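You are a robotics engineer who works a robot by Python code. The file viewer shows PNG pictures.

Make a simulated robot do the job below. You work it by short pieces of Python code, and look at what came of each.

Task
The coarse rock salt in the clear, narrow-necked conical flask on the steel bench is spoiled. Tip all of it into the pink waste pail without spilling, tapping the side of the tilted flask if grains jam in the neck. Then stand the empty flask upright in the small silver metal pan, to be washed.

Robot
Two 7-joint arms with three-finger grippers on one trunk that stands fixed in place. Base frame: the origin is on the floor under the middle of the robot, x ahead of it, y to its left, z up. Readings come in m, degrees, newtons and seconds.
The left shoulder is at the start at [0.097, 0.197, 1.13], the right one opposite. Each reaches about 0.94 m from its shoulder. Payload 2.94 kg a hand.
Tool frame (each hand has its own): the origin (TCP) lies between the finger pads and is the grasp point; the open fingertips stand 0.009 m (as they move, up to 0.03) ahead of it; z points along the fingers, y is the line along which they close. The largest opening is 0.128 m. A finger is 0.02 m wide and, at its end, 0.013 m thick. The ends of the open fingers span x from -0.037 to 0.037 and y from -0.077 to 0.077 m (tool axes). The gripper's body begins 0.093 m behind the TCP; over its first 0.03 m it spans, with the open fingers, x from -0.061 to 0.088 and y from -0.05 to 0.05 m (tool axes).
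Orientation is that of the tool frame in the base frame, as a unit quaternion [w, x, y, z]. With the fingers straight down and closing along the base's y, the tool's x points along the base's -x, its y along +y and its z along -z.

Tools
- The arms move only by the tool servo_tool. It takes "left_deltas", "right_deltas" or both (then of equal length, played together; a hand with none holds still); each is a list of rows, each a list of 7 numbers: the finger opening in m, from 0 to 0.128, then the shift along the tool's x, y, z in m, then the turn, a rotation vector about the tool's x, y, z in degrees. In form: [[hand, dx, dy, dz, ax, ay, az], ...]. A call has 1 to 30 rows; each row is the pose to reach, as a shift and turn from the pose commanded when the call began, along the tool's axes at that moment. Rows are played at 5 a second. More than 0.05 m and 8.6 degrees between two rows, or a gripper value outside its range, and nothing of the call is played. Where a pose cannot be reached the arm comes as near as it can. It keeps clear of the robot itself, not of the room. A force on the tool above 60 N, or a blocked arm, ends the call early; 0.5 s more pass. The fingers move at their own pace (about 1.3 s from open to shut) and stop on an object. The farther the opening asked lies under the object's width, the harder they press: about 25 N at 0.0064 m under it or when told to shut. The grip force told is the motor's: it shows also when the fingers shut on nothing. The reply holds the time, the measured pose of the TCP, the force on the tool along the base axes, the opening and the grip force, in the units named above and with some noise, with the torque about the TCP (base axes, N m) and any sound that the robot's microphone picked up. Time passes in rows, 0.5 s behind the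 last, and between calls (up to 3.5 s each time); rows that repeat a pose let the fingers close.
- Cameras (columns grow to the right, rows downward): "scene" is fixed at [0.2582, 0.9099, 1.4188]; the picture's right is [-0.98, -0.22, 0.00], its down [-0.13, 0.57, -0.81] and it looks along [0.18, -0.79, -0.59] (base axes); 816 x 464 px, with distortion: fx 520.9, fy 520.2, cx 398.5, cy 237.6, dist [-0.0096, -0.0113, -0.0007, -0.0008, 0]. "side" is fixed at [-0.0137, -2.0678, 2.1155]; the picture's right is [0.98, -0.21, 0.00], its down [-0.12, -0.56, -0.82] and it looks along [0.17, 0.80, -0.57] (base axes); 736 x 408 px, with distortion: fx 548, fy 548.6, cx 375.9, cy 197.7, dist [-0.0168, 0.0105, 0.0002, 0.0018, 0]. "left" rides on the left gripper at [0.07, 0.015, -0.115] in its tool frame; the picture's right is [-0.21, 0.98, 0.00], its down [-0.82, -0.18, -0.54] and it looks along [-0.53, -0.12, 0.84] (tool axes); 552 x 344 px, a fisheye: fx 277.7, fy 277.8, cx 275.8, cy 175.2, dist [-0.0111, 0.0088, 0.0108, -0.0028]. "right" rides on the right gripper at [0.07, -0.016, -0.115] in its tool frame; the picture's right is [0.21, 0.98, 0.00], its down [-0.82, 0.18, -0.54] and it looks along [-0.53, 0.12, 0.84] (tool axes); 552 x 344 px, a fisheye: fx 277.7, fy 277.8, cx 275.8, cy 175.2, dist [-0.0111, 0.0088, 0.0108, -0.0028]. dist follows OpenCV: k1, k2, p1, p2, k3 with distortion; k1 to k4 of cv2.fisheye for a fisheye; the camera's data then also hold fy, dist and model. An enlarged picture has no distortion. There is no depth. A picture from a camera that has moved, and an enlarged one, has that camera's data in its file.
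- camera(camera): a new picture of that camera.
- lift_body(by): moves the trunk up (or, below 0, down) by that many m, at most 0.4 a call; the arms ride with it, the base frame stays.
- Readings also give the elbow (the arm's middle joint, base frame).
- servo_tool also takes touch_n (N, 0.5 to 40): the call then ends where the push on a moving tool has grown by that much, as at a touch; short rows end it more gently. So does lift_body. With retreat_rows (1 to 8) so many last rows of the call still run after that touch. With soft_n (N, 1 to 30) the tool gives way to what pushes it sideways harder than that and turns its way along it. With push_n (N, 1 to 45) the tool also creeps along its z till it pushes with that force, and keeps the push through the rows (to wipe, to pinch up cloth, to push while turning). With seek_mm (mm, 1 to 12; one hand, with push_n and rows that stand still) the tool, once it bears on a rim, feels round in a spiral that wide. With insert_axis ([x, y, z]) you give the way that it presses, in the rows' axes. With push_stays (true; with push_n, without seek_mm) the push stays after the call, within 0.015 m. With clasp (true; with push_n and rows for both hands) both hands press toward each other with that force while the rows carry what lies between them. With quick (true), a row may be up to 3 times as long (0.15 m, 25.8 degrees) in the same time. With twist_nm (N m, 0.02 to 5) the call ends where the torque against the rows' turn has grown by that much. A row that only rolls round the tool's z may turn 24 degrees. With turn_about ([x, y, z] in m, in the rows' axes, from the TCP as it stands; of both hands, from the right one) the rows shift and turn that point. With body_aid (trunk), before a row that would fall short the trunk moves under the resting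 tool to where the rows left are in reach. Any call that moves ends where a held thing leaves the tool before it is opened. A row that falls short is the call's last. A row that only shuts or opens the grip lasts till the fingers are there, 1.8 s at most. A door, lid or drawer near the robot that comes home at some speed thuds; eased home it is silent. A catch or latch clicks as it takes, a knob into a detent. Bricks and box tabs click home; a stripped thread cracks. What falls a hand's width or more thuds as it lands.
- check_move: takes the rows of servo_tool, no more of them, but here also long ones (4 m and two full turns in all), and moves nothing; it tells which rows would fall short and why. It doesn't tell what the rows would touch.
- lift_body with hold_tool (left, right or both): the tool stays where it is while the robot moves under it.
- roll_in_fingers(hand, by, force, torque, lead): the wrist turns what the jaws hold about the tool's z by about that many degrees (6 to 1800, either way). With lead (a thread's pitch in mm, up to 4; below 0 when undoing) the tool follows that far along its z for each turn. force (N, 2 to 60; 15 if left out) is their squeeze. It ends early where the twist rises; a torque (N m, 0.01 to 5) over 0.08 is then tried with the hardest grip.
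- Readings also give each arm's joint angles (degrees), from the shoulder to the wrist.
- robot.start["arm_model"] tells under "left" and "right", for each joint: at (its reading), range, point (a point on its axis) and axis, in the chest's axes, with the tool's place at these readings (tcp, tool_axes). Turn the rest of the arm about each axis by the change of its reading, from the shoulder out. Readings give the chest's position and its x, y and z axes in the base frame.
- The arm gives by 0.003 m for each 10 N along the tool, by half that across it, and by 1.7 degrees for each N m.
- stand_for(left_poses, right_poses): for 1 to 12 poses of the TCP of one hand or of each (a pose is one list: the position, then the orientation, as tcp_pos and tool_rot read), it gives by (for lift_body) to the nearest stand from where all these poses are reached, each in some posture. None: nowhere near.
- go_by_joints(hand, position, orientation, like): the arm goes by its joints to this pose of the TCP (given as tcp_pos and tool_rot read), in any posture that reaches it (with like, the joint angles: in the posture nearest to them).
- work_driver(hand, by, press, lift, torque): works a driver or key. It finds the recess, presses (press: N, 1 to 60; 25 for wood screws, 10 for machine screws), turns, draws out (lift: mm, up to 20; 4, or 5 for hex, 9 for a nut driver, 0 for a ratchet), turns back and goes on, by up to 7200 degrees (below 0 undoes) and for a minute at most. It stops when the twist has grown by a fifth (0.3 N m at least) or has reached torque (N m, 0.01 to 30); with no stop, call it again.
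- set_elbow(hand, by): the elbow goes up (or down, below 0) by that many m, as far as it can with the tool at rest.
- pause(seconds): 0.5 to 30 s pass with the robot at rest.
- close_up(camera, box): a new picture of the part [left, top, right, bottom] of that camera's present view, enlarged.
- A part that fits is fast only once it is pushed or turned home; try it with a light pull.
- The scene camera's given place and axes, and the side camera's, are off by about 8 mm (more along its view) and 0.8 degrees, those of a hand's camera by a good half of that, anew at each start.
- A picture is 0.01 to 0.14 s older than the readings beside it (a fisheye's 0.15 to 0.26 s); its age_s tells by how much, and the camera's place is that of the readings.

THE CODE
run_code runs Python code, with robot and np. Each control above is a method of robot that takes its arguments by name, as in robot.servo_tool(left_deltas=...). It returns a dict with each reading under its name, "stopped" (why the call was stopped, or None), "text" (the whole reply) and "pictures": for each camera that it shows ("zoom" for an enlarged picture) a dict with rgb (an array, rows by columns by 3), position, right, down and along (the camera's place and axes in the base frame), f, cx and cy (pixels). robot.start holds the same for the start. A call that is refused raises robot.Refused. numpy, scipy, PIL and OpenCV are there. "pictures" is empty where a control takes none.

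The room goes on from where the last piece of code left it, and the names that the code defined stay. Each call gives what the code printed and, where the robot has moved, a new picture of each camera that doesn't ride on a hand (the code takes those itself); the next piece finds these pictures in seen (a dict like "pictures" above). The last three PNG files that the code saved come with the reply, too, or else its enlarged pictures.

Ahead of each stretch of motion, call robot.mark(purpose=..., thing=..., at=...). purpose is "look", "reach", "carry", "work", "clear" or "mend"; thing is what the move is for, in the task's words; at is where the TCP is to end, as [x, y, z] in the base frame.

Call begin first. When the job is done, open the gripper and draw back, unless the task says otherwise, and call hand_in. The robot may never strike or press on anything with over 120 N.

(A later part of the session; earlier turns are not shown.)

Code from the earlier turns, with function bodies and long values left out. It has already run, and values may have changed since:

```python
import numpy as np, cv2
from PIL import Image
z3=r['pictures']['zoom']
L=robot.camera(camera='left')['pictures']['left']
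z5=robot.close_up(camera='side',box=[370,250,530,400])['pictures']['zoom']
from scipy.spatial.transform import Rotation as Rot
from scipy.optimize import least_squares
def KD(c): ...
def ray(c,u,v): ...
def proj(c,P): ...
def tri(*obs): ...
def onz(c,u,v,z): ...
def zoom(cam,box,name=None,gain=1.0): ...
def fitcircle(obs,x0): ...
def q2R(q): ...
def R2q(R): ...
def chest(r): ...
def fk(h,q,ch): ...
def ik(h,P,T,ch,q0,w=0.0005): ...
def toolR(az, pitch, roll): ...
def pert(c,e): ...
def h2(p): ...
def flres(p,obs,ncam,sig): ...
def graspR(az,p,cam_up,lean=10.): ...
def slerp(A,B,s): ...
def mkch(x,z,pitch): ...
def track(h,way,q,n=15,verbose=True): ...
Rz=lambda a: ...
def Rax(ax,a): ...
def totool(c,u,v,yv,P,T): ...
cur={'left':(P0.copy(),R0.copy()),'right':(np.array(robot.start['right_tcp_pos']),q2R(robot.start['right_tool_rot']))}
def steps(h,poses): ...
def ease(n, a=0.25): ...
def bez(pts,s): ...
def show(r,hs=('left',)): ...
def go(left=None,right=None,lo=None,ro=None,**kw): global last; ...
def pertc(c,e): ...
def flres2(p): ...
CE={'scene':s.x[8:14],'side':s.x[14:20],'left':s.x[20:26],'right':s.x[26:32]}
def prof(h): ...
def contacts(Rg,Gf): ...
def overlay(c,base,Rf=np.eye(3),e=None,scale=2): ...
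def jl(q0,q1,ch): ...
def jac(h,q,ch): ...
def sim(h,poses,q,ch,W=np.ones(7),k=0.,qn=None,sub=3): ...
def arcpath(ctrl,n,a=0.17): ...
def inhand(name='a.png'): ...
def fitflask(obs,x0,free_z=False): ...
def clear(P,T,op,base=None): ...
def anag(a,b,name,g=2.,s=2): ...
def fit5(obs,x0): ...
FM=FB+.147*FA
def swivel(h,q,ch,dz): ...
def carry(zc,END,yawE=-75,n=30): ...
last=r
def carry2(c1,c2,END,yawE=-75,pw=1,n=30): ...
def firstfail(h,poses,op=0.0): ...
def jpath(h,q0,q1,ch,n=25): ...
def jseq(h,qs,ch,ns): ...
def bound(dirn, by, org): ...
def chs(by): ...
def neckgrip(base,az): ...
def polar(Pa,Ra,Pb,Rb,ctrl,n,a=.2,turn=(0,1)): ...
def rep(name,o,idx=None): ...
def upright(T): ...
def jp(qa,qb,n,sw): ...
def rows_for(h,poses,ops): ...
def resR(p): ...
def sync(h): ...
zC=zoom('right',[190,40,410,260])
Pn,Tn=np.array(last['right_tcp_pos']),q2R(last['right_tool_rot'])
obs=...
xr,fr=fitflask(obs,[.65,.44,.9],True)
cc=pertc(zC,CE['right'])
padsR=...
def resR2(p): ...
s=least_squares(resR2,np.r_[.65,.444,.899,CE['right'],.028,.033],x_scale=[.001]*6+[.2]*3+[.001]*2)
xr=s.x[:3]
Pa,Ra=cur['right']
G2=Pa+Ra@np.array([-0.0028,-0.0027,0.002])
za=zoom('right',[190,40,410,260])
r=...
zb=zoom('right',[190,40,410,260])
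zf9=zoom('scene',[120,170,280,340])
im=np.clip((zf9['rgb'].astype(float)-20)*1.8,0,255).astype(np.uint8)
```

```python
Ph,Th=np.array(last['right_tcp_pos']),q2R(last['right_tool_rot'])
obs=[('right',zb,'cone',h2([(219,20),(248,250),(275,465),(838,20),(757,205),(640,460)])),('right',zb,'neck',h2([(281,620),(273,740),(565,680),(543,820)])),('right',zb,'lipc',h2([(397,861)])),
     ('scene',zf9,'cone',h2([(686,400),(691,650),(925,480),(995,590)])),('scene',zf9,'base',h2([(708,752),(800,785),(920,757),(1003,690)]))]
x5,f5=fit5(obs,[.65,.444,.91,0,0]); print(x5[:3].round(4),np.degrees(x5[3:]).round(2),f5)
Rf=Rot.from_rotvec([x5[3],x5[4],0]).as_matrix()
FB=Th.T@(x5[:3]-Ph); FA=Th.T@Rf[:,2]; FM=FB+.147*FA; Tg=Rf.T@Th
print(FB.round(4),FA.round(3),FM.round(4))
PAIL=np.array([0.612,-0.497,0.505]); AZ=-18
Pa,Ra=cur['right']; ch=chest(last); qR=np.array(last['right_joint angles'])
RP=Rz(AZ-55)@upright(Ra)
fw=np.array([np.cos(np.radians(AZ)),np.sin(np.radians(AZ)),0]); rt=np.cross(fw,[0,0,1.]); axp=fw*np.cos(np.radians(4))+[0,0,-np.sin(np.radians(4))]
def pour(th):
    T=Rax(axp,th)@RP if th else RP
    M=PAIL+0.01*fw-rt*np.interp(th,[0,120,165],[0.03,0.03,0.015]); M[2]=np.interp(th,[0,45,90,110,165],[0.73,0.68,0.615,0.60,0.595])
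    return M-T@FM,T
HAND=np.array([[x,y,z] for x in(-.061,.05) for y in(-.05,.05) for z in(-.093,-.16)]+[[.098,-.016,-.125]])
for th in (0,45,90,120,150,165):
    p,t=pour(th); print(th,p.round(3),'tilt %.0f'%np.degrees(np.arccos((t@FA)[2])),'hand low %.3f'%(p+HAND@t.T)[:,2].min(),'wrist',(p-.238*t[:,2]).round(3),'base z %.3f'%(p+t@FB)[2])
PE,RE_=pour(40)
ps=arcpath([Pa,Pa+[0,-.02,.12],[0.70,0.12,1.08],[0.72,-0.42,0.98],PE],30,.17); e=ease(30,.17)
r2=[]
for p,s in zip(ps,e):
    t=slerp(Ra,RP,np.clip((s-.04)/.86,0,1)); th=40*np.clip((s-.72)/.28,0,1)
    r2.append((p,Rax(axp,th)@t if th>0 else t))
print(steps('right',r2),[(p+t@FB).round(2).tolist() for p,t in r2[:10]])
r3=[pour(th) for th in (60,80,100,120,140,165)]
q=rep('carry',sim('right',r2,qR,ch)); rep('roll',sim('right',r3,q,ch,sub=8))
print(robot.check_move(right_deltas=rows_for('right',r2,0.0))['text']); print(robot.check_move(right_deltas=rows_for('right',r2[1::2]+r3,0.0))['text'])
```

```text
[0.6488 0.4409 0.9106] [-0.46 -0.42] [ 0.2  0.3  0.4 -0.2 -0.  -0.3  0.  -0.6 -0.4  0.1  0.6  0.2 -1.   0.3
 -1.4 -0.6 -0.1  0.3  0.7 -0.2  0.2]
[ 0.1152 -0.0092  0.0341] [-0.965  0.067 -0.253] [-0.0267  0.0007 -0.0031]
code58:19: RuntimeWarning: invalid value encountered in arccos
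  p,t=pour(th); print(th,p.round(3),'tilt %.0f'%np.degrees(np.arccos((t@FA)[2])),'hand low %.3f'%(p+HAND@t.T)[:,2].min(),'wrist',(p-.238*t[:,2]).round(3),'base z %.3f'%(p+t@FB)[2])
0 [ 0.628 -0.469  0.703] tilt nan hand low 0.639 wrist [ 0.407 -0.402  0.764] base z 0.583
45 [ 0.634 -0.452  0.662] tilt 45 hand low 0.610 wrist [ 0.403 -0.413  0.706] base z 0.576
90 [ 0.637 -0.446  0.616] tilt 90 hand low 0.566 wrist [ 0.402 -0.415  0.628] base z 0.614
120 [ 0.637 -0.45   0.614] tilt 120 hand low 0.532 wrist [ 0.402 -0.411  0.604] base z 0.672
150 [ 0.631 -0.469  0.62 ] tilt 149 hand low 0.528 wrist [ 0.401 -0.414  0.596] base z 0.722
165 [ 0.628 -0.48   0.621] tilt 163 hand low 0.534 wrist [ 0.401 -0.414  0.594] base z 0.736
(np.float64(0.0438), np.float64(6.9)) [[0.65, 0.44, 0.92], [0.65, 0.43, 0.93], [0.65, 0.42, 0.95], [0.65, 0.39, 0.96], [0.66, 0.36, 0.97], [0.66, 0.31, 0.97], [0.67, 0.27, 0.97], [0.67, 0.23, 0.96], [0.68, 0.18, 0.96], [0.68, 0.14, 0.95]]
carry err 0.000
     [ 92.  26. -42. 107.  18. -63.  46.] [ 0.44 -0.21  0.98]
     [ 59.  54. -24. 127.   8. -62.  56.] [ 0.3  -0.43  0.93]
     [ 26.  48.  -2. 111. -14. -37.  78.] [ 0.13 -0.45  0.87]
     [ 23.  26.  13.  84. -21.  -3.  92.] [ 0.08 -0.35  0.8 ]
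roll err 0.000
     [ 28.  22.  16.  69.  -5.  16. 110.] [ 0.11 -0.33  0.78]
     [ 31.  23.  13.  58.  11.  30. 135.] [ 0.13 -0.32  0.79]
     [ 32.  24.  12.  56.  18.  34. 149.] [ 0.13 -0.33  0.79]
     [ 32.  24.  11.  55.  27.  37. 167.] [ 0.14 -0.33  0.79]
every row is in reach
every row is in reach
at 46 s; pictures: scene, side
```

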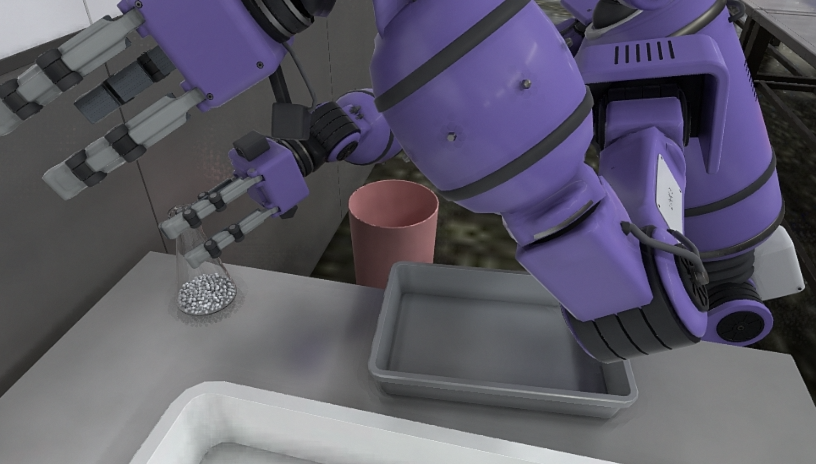

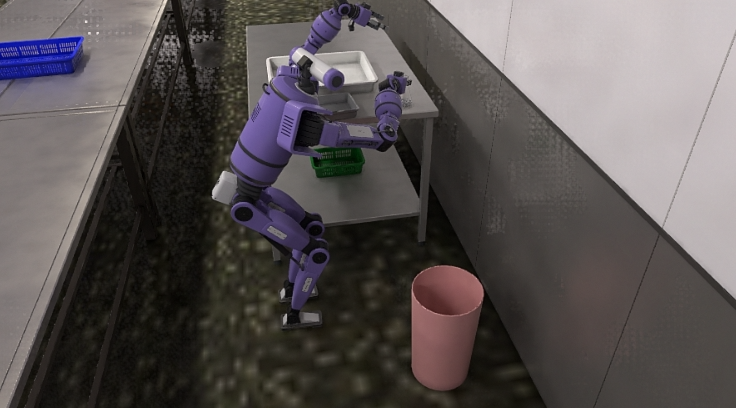

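```python
robot.mark(purpose='carry',thing='conical flask',at=list(map(float,PE)))
r=go(right=r2,ro=0.0)
zc=zoom('right',[190,40,410,260]); anag(zb,zc,'a.png',1.3,1)
zp=zoom('side',[370,190,520,340],'b.png',1.3); zq=zoom('scene',[320,120,470,260],'c.png',1.3)
```

```text
t 52.1 stopped None
right [0.6368, -0.4524, 0.6634] F [1.1, -0.1, -2.1] T [-0.07, 0.05, 0.04] open 0.0366 grip 25.3 q [23.7, 26.2, 13.5, 83.8, -16.6, -2.6, 87.3] elbow [0.0846, -0.3548, 0.7944]
   err pos [ 0.0036  0.001  -0.0025] rot [0.17 0.03 0.34]
chest [0.065, 0.0008, 1.1399] [0.8456, 0.0, -0.5339] [-0.345, 0.202]
  > right joints allow a turn about the tool's z of: [250.0, -360.0]
at 53 s; pictures: scene, side, a.png, b.png, c.png
```

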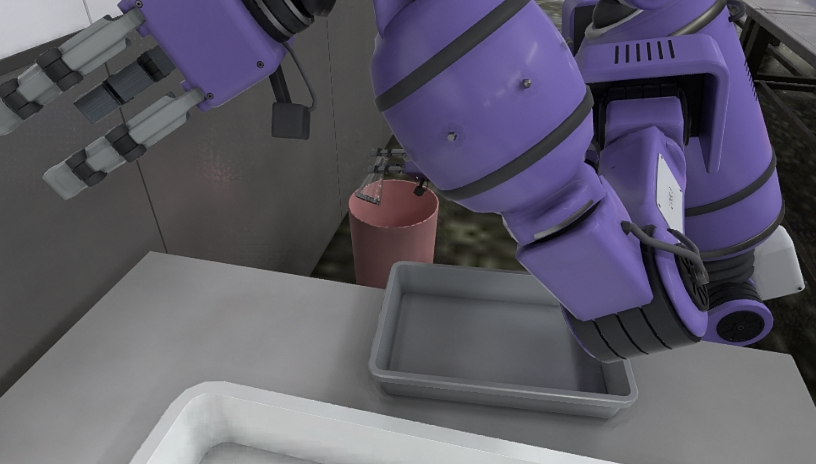

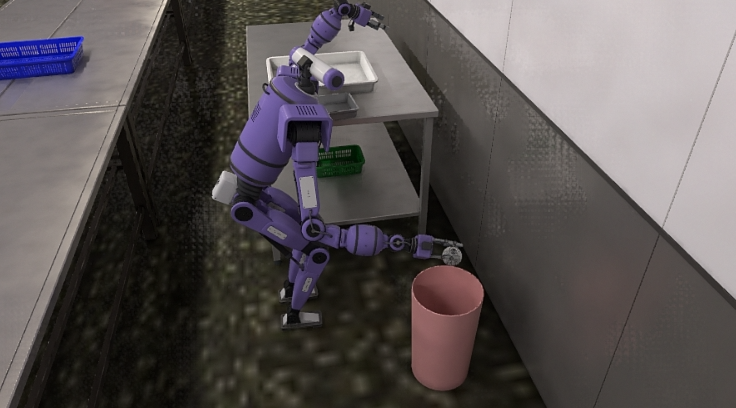

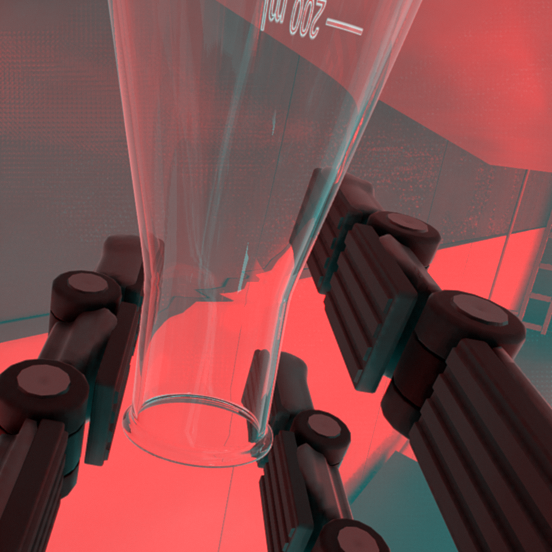

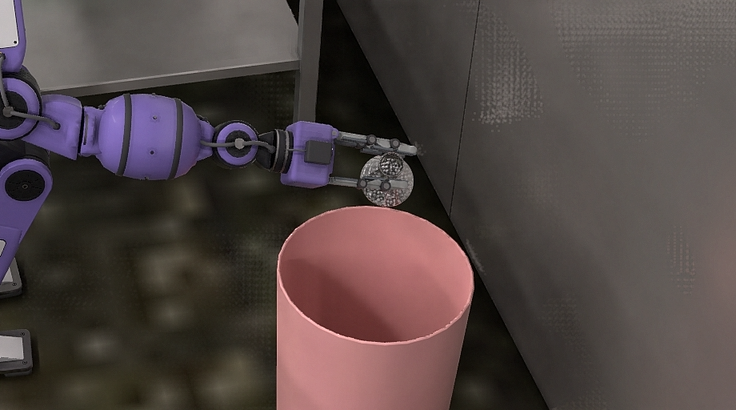

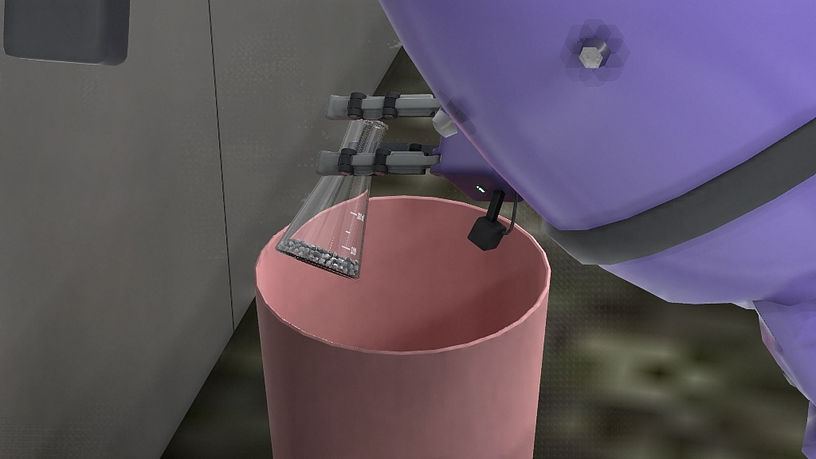

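```python
P,T=np.array(last['right_tcp_pos']),q2R(last['right_tool_rot']); M=P+T@FM; B=P+T@FB
cs=pertc(zp,CE['side']); cq=pertc(zq,CE['scene'])
print(M,proj(cs,[M,B]).round(0),proj(cq,[M,B]).round(0))
def shifted(c,d):
    c=dict(c); c['cx']+=d[0]; c['cy']+=d[1]; return c
ds=np.mean([np.array([391,164])-proj(cs,M)[0],np.array([387,182])-proj(cs,B)[0]],0); dq=np.mean([np.array([369,123])-proj(cq,M)[0],np.array([318,263])-proj(cq,B)[0]],0); print(ds,dq)
print(fitcircle([(shifted(cs,ds),[(278,264),(473,282),(370,206),(378,344),(310,219),(445,230),(305,318),(440,330)]),(shifted(cq,dq),[(256,270),(550,275),(400,196),(400,353),(305,330),(500,333),(290,222)])],[.61,-.5,.5,.15]))
```

```text
[ 0.63446929 -0.47067264  0.6829896 ] [[396. 166.]
 [391. 182.]] [[364. 115.]
 [309. 263.]]
[-4.60144755 -0.9632611 ] [7.08963967 4.41911345]
(array([ 0.6115, -0.503 ,  0.5032,  0.148 ]), array([ 0.1,  0.3,  0.3, -0.4,  0.1, -0.6, -0.5,  0.5, -0.2,  0.3,  0.6,
       -0.7,  1.1, -0.3, -0.8]))
at 53 s; pictures: none, as the robot has not moved
```

```python
PAIL=np.array([0.6115,-0.503,0.503])
def pour(th):
    T=Rax(axp,th)@RP if th else RP
    M=PAIL+0.003*fw-rt*np.interp(th,[0,120,165],[0.028,0.028,0.012]); M[2]=np.interp(th,[0,40,90,110,165],[0.73,0.685,0.618,0.603,0.60])
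    return M-T@FM,T
ths=[43,48,55,62,69,76,83,89,94,98,101,103.5]+list(105+1.2*np.arange(14))
robot.mark(purpose='work',thing='rock salt into the pink waste pail',at=list(map(float,pour(165)[0])))
r=go(right=[pour(t) for t in ths],ro=0.0); TH=ths[-1]; print(TH)
def look():
    c=robot.camera(camera='right')['pictures']['right']
    Image.fromarray(c['rgb']).resize((1104,688),Image.LANCZOS).save('a.png')
    zoom('side',[405,225,495,320],'b.png',1.3); zoom('scene',[335,140,445,240],'c.png',1.3)
look()
```

```text
t 58.3 stopped None
right [0.632, -0.4558, 0.6157] F [0.0, -0.4, -2.1] T [-0.12, 0.09, 0.03] open 0.0366 grip 25.7 q [30.3, 24.4, 11.2, 58.2, 13.9, 31.1, 134.4] elbow [0.1282, -0.3334, 0.7907]
   err pos [ 0.003   0.     -0.0014] rot [ 0.15 -0.22  0.42]
chest [0.067, 0.0006, 1.1397] [0.8456, 0.0, -0.5338] [-0.345, 0.202]
  > right joints allow a turn about the tool's z of: [60.0, -350.0]
120.6
at 59 s; pictures: scene, side, a.png, b.png, c.png
```

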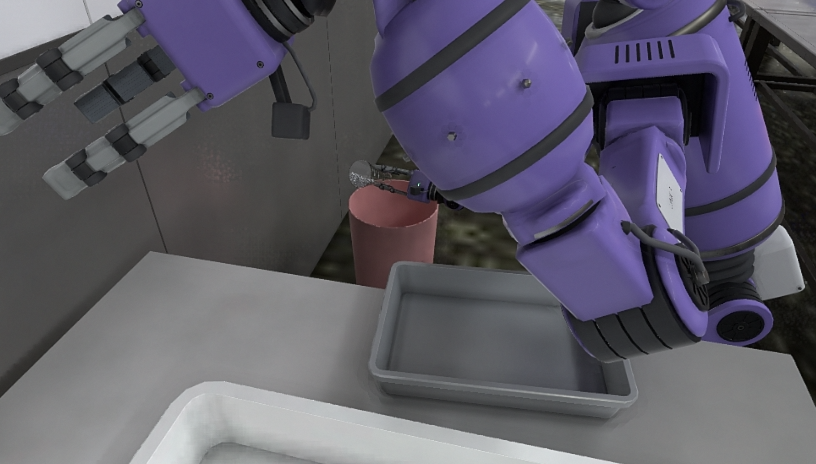

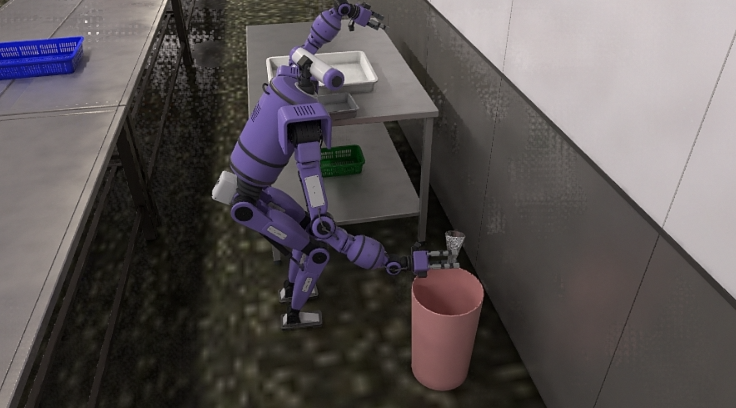

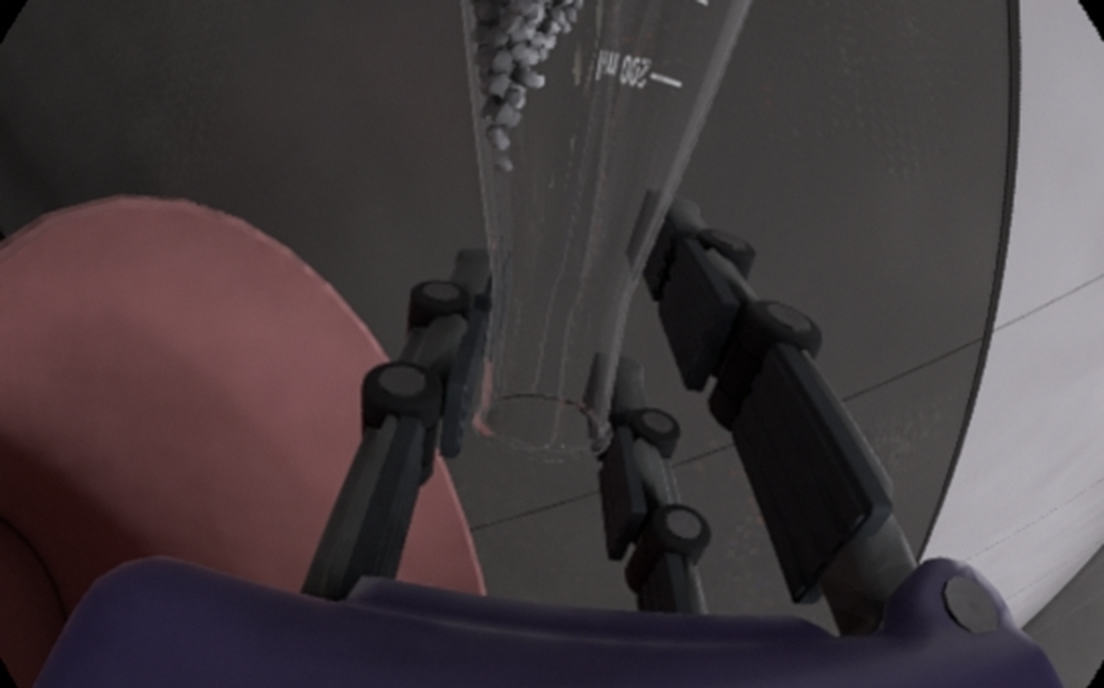

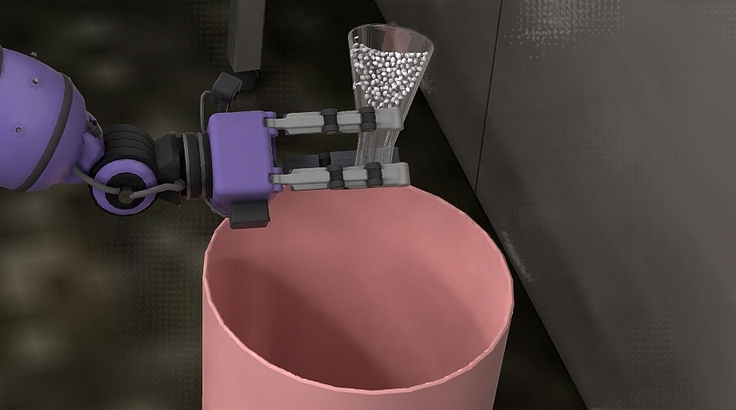

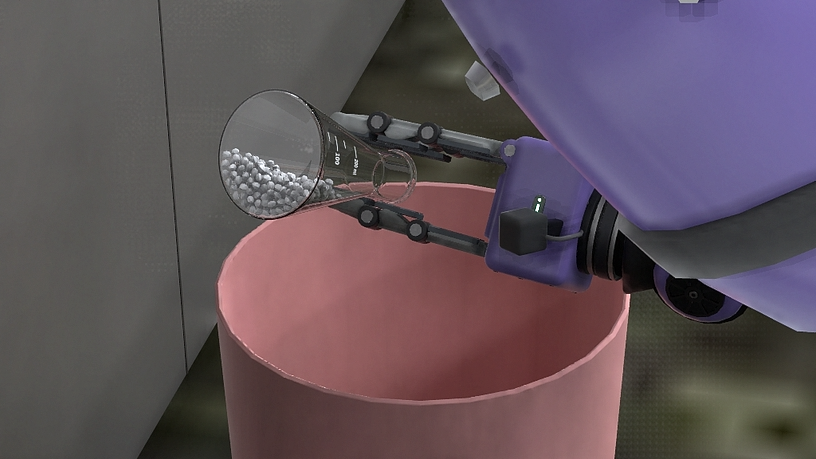

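```python
ths=list(TH+0.65*np.arange(1,23))
r=go(right=[pour(t) for t in ths],ro=0.0); TH=ths[-1]; print(TH); look()
```

```text
t 63.8 stopped None
right [0.6315, -0.4627, 0.6211] F [-0.3, 0.0, -1.4] T [-0.08, 0.06, -0.02] open 0.0366 grip 25.6 q [30.5, 25.0, 10.2, 57.3, 19.2, 33.5, 144.3] elbow [0.1296, -0.3374, 0.7905]
   err pos [ 0.005   0.0022 -0.0003] rot [-0.28  0.03  0.43]
chest [0.0671, 0.0006, 1.1397] [0.8456, 0.0001, -0.5338] [-0.345, 0.202]
  > right joints allow a turn about the tool's z of: [40.0, -360.0]
134.9
at 66 s; pictures: scene, side, a.png, b.png, c.png
```

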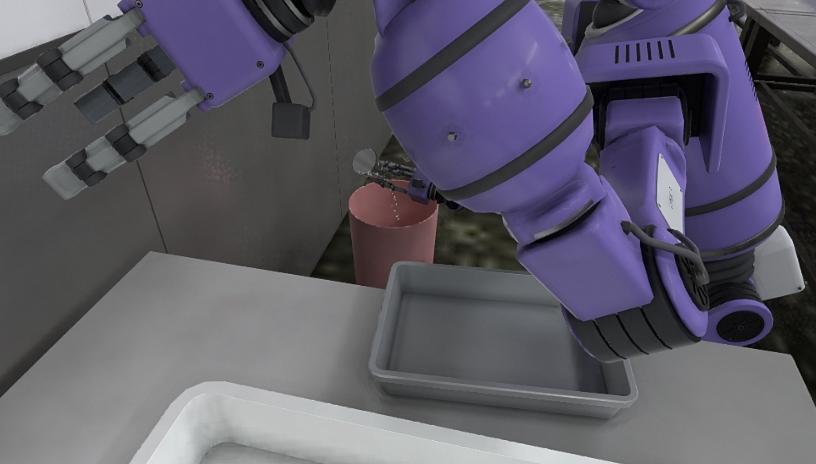

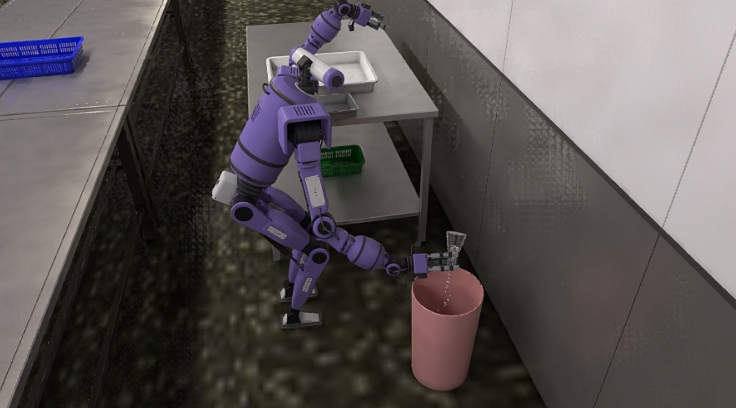

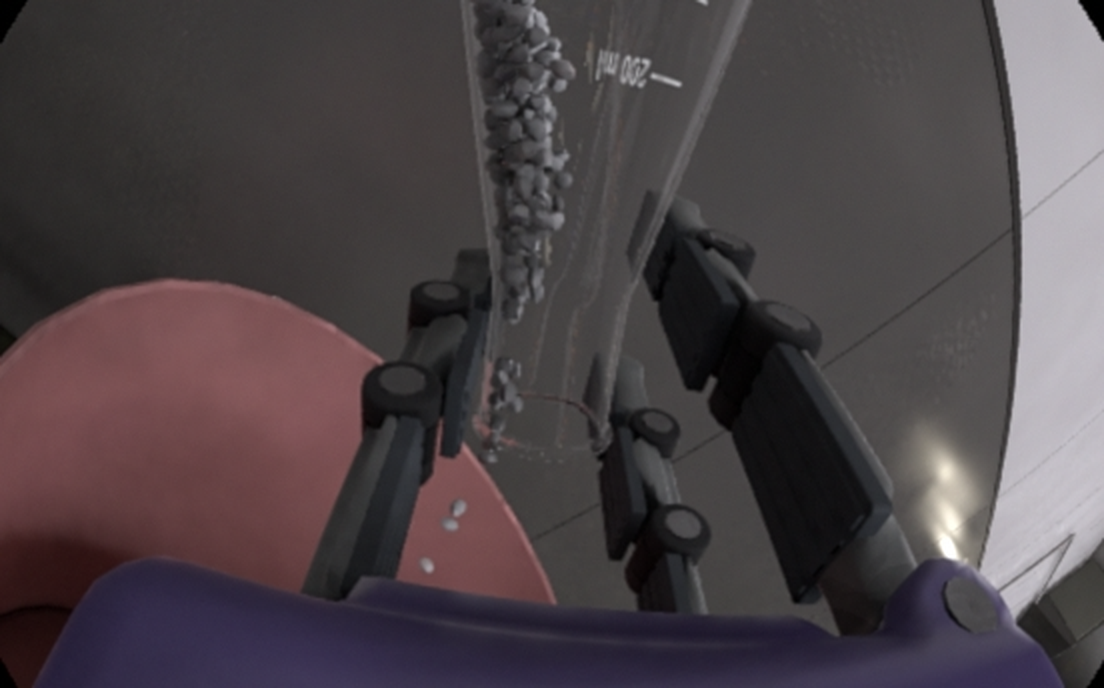

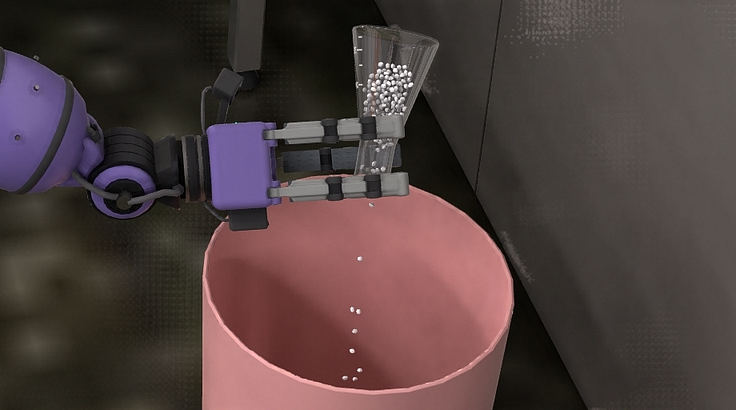

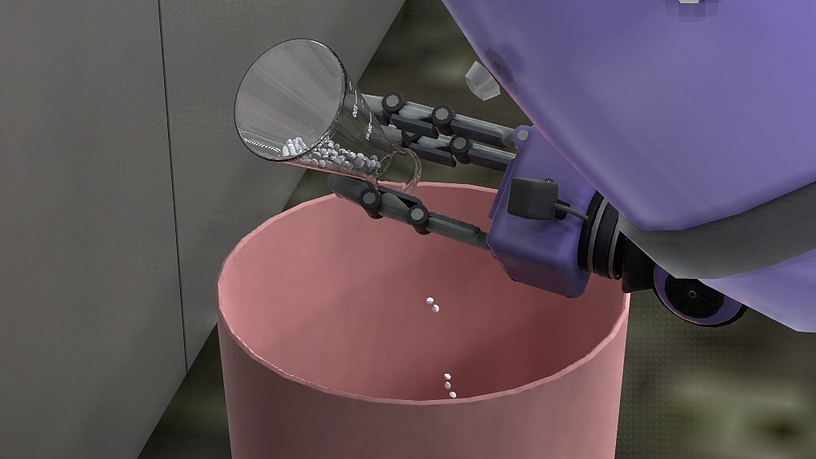

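```python
ths=list(TH+np.cumsum([0.5]*12+[0.8]*4+[1.3]*4+[1.8]*5+[1.0,0.5]))
r=go(right=[pour(t) for t in ths],ro=0.0); TH=ths[-1]; print(TH); look()
```

```text
t 73.1 stopped None
right [0.6239, -0.482, 0.6246] F [0.1, -0.2, -1.2] T [-0.05, 0.03, 0.0] open 0.0366 grip 25.3 q [30.8, 25.6, 8.9, 56.0, 28.3, 36.6, 162.3] elbow [0.1331, -0.339, 0.7908]
   err pos [ 0.0029  0.0009 -0.0013] rot [-0.08 -0.09 -0.02]
chest [0.067, 0.0006, 1.1397] [0.8457, 0.0, -0.5337] [-0.345, 0.202]
  > right joints allow a turn about the tool's z of: [20.0, -360.0]
159.8
at 73 s; pictures: scene, side, a.png, b.png, c.png
```

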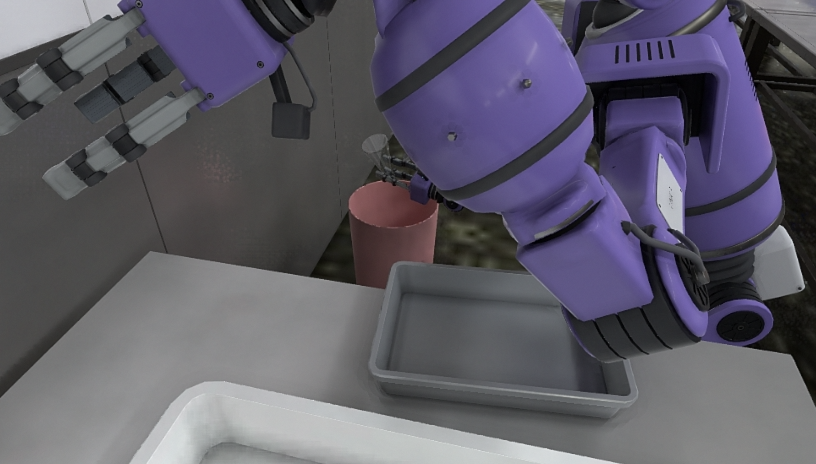

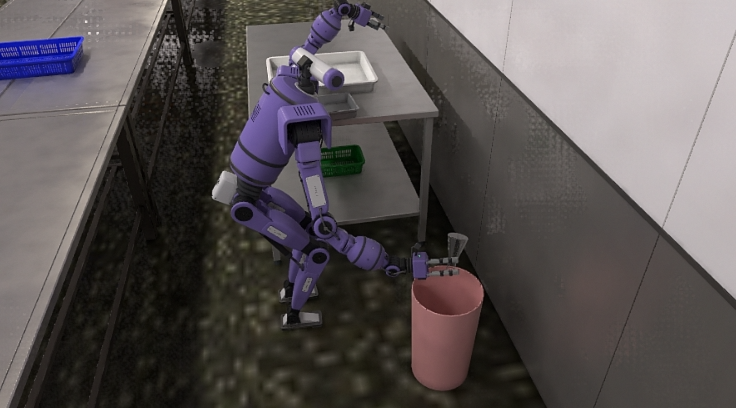

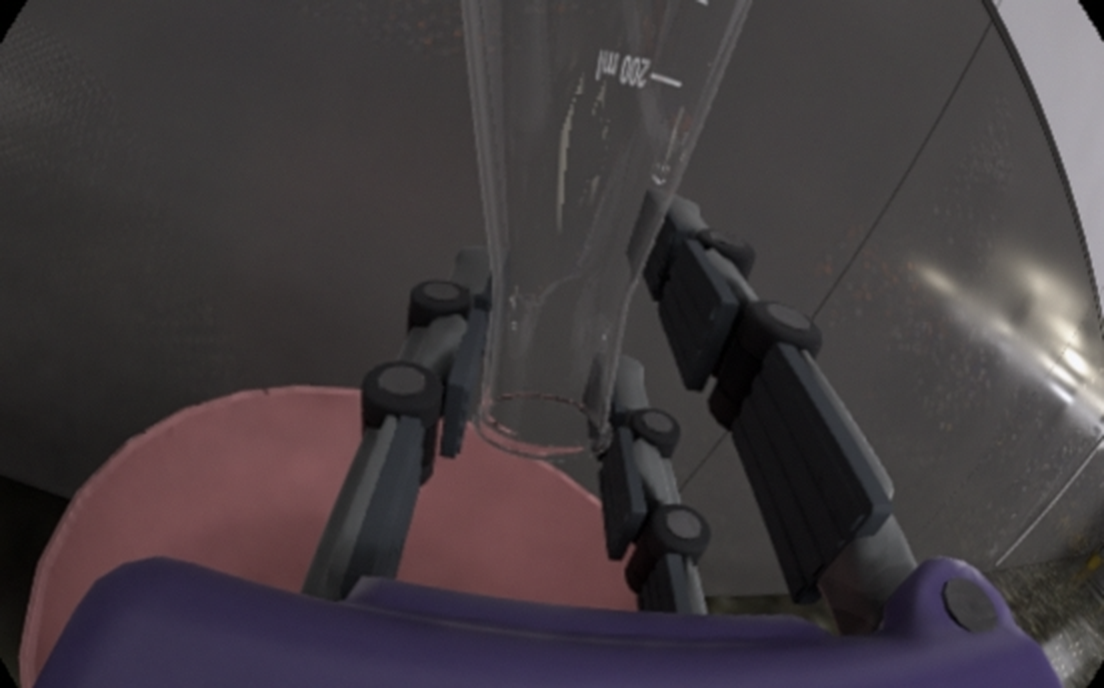

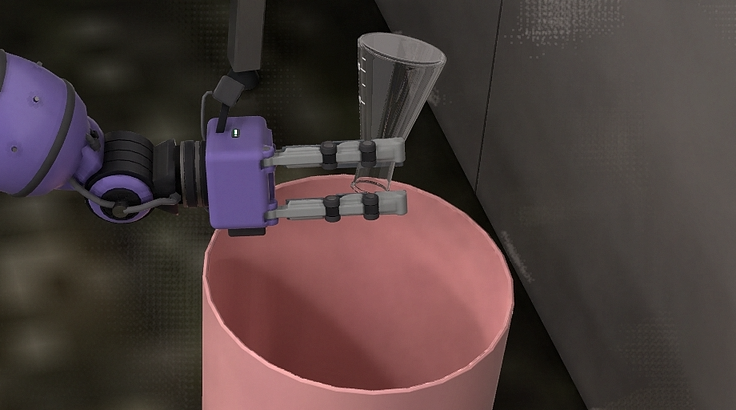

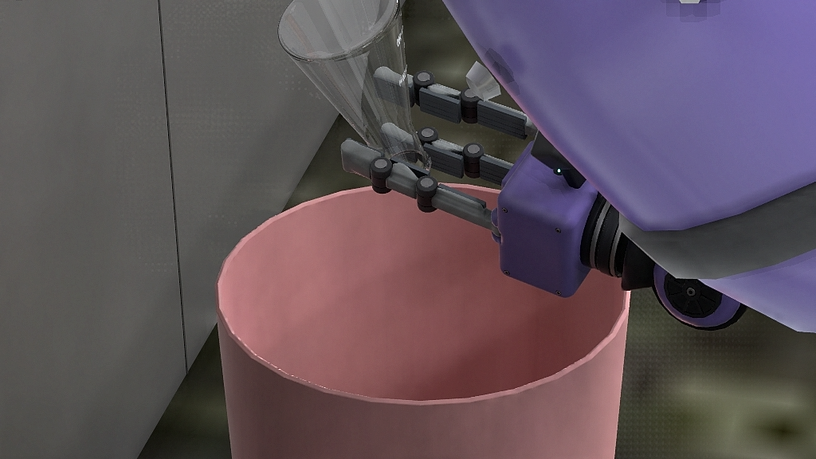

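```python
show(last,('right',))
a=zoom('side',[440,228,476,282]); b=zoom('scene',[355,128,410,192])
Image.fromarray(np.clip(np.vstack([cv2.resize(a['rgb'],(816,459)),b['rgb']]).astype(float)*1.7,0,255).astype(np.uint8)).save('a.png')
z5b=zoom('side',[370,250,530,400])
Image.fromarray(np.clip(np.vstack([z5['rgb'],z5b['rgb']]).astype(float)*1.6,0,255).astype(np.uint8)).save('b.png')
zoom('right',[190,0,410,260],'c.png',1.8);
```

```text
t 73.1 stopped None
right [0.6239, -0.482, 0.6246] F [0.1, -0.2, -1.2] T [-0.05, 0.03, 0.0] open 0.0366 grip 25.3 q [30.8, 25.6, 8.9, 56.0, 28.3, 36.6, 162.3] elbow [0.1331, -0.339, 0.7908]
   err pos [ 0.0029  0.0009 -0.0013] rot [-0.08 -0.09 -0.02]
chest [0.067, 0.0006, 1.1397] [0.8457, 0.0, -0.5337] [-0.345, 0.202]
  > right joints allow a turn about the tool's z of: [20.0, -360.0]
at 73 s; pictures: a.png, b.png, c.png
```

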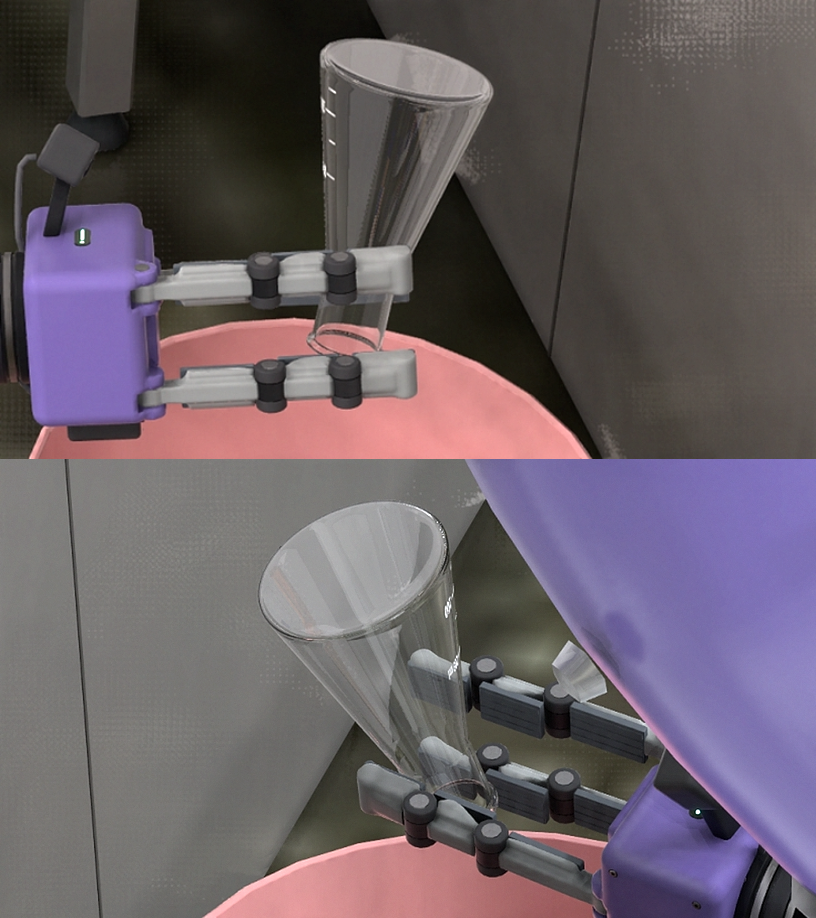

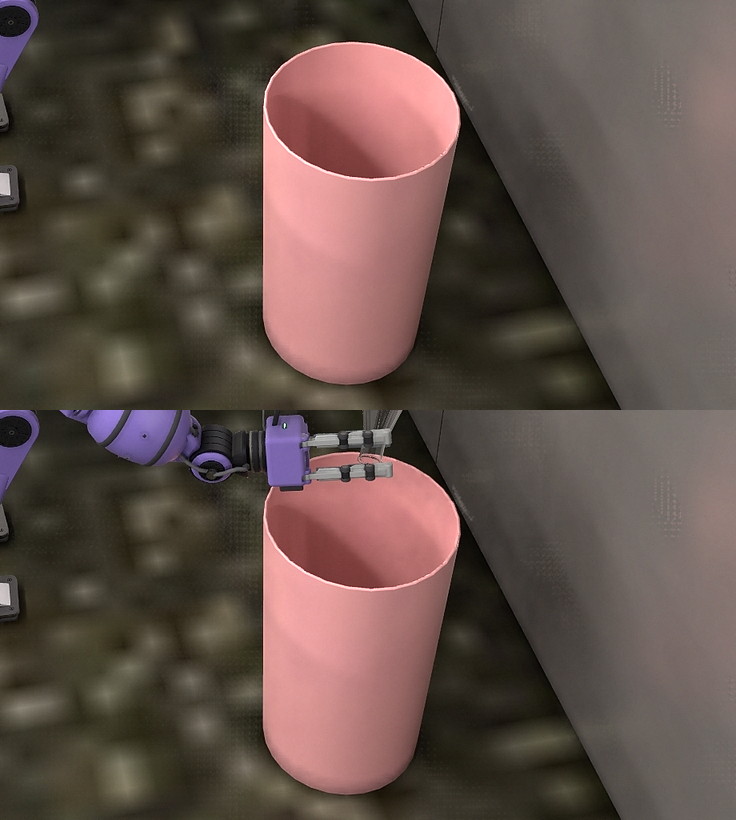

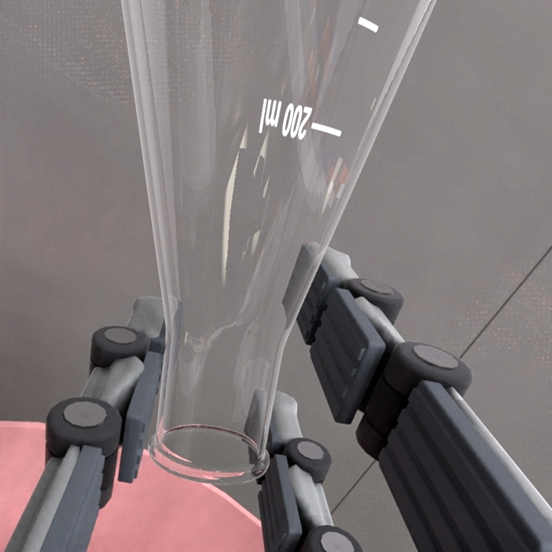

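```python
c3=pertc(z3,CE['scene'])
rim=tri((c3,236,174),(pertc(L,CE['left']),580/2,80/2)); print('rim corner',rim)
RIM=np.array([onz(c3,u,v,0.955) for u,v in [(232,170),(592,200),(655,416),(188,364)]]); print(RIM,RIM.mean(0))
print([onz(c3,u,v,0.902) for u,v in [(250,226),(567,252)]])
Pa,Ra=cur['right']; ch=chest(last); qR=np.array(last['right_joint angles'])
TGT=np.array([0.305,0.435,0.902])
def back(azp):
    RPAN=Rz(azp-AZ)@RP; GP=TGT-RPAN@FB
    MIDB=np.array([0.68,-0.20,1.0])
    n=26; e=ease(n,.18); ps=arcpath([Pa,Pa+[0,.01,.2],[0.68,-0.38,0.93],MIDB],n,.18)
    A=[(p,Rz(28*s)@Rax(axp,TH*(1-s)+1e-9)@RP) for p,s in zip(ps,e)]
    n=28; e=ease(n,.22); ps=arcpath([MIDB,[0.66,0.1,1.14],[0.36,0.36,1.16],GP+[0,0,.17],GP+[0,0,.09],GP+[0,0,.012]],n,.22)
    B=[(p,Rz(28+(azp-AZ-28)*min(1,s/.75))@RP) for p,s in zip(ps,e)]
    return A,B,GP,RPAN
for azp in (85,100,110):
    A,B,GP,RPAN=back(azp); print('az',azp,steps('right',A+B))
    q=sim('right',A,qR,ch)[-1][0]; rep('pan',sim('right',B,q,ch),[9,15,21,27])
    print(robot.check_move(right_deltas=rows_for('right',A[1::2]+B[1::2]+[(GP,RPAN)],0.0))['text'])
A,B,GP,RPAN=back(100)
for p,t in B[8:]: print((p+t@FB).round(3),'cam',(p+t@[.095,-.016,-.12]).round(3))
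```

```text
rim corner (array([0.3954, 0.3525, 0.9504]), [0.0013, 0.0013])
[[0.3999 0.3536 0.955 ]
 [0.1081 0.3236 0.955 ]
 [0.0875 0.5292 0.955 ]
 [0.3797 0.5574 0.955 ]] [0.2438  0.44095 0.955  ]
[array([0.3823, 0.361 , 0.902 ]), array([0.1167, 0.3307, 0.902 ])]
az 85 (np.float64(0.0389), np.float64(7.69))
pan err 0.000
     [ 89.  68. -46. 134.  30. -50.  63.] [ 0.37 -0.44  1.08]
     [107.  46. -54. 130.  43. -47.  55.] [ 0.46 -0.3   1.1 ]
     [116.  16. -61. 118.  36. -49.  57.] [ 0.47 -0.11  1.1 ]
     [105.  10. -70. 115.  21. -47.  58.] [ 0.45 -0.09  1.02]
every row is in reach
az 100 (np.float64(0.0389), np.float64(7.69))
pan err 0.000
     [ 90.  72. -48. 132.  37. -38.  58.] [ 0.36 -0.46  1.1 ]
     [113.  53. -63. 124.  63. -26.  38.] [ 0.45 -0.33  1.15]
     [125.  25. -71. 111.  61. -22.  40.] [ 0.48 -0.14  1.17]
     [112.  16. -74. 109.  43. -24.  41.] [ 0.47 -0.11  1.07]
every row is in reach
az 110 (np.float64(0.0389), np.float64(7.69))
pan err 0.000
     [ 92.  74. -52. 130.  42. -31.  54.] [ 0.36 -0.46  1.12]
     [123.  57. -75. 119. 100. -13.   3.] [ 0.45 -0.34  1.2 ]
     [126.  25. -72. 104. 110. -18. -11.] [ 0.48 -0.14  1.18]
     [125.  19. -85. 102. 101.  -5.  -7.] [ 0.47 -0.11  1.15]
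every row is in reach
[0.624 0.008 0.96 ] cam [ 0.525 -0.097  1.018]
[0.607 0.042 0.97 ] cam [ 0.519 -0.073  1.028]
[0.589 0.075 0.98 ] cam [ 0.512 -0.047  1.038]
[0.569 0.108 0.989] cam [ 0.504 -0.021  1.047]
[0.548 0.14  0.997] cam [0.496 0.005 1.055]
[0.526 0.171 1.005] cam [0.487 0.033 1.063]
[0.503 0.203 1.011] cam [0.478 0.061 1.069]
[0.48  0.234 1.018] cam [0.468 0.09  1.076]
[0.456 0.264 1.023] cam [0.458 0.12  1.081]
[0.431 0.294 1.027] cam [0.446 0.15  1.085]
[0.405 0.324 1.03 ] cam [0.435 0.182 1.088]
[0.379 0.353 1.03 ] cam [0.415 0.213 1.088]
[0.354 0.382 1.027] cam [0.389 0.242 1.085]
[0.329 0.409 1.015] cam [0.364 0.269 1.073]
[0.312 0.427 0.991] cam [0.348 0.287 1.049]
[0.307 0.433 0.964] cam [0.342 0.293 1.022]
[0.305 0.435 0.942] cam [0.341 0.295 1.   ]
[0.305 0.435 0.927] cam [0.341 0.295 0.985]
[0.305 0.435 0.917] cam [0.341 0.295 0.975]
[0.305 0.435 0.914] cam [0.341 0.295 0.972]
at 73 s; pictures: scene, side
```

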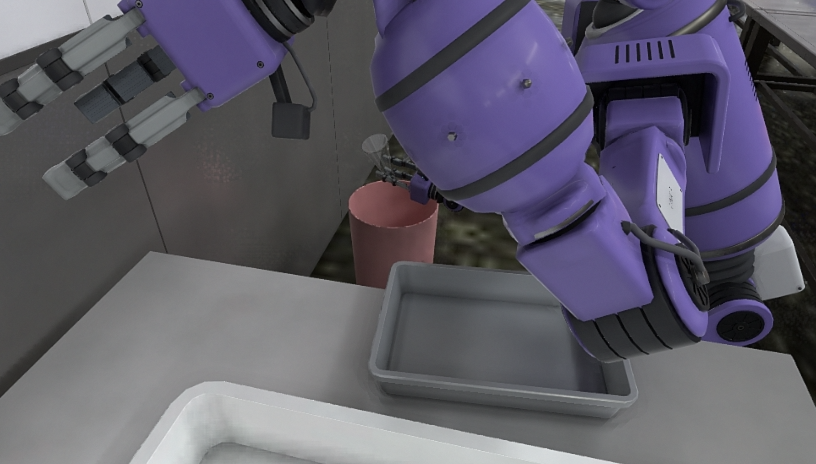

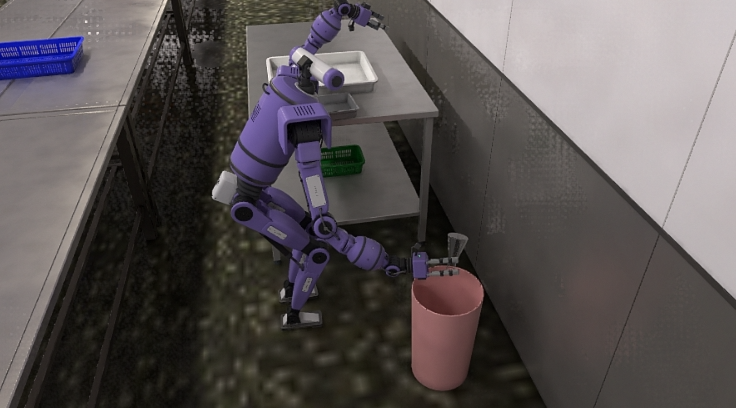

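```python
TGT=np.array([0.285,0.437,0.902])
A,B,GP,RPAN=back(100)
t=robot.check_move(right_deltas=rows_for('right',A[1::2]+B[1::2]+[(GP,RPAN)],0.0))['text']; print(t)
print('low over pail',min(min((p+HAND@T_.T)[:,2].min(),(p+T_@FB)[2]-.042) for p,T_ in A))
assert t.startswith('every row')
robot.mark(purpose='carry',thing='empty flask to the silver metal pan',at=list(map(float,GP)))
r=go(right=A,ro=0.0)
if not r['stopped'] and r['right_opening']>0.0355:
    t=robot.check_move(right_deltas=rows_for('right',B,0.0))['text']; print(t)
    if t.startswith('every row'): r=go(right=B,ro=0.0)
P,T=np.array(r['right_tcp_pos']),q2R(r['right_tool_rot']); print(P+T@FB,T@FA)
zc=zoom('right',[190,40,410,260]); anag(zb,zc,'a.png',1.3,1)
zoom('scene',[360,180,650,430],'b.png',1.4); zoom('side',[300,50,400,130],'c.png',1.4);
```

```text
every row is in reach
low over pail 0.5382428818144785
t 78.8 stopped None
right [0.6825, -0.1987, 0.999] F [0.2, 0.2, -0.6] T [-0.02, 0.01, 0.03] open 0.0366 grip 24.6 q [60.1, 81.0, -33.9, 128.4, 6.6, -50.2, 82.3] elbow [0.2597, -0.5198, 1.0671]
   err pos [ 0.0025  0.0013 -0.001 ] rot [ 0.12 -0.32  0.27]
chest [0.0669, 0.0006, 1.1401] [0.8459, 0.0001, -0.5334] [-0.345, 0.202]
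  > right joints allow a turn about the tool's z of: [220.0, -290.0]
every row is in reach
t 84.6 stopped None
right [0.2845, 0.4329, 1.0308] F [0.0, -0.2, -0.8] T [0.01, 0.01, 0.01] open 0.0366 grip 24.7 q [108.5, 13.4, -72.1, 109.7, 41.9, -28.3, 39.5] elbow [0.4578, -0.1006, 1.0476]
   err pos [-0.0001 -0.0002 -0.0036] rot [ 0.25 -0.06  0.37]
chest [0.0665, -0.0004, 1.1405] [0.846, -0.0001, -0.5331] [-0.345, 0.202]
  > right joints allow a turn about the tool's z of: [180.0, -200.0]
[0.28502755 0.43735015 0.91041905] [-0.00107253 -0.00441918  0.99998966]
at 85 s; pictures: scene, side, a.png, b.png, c.png
```

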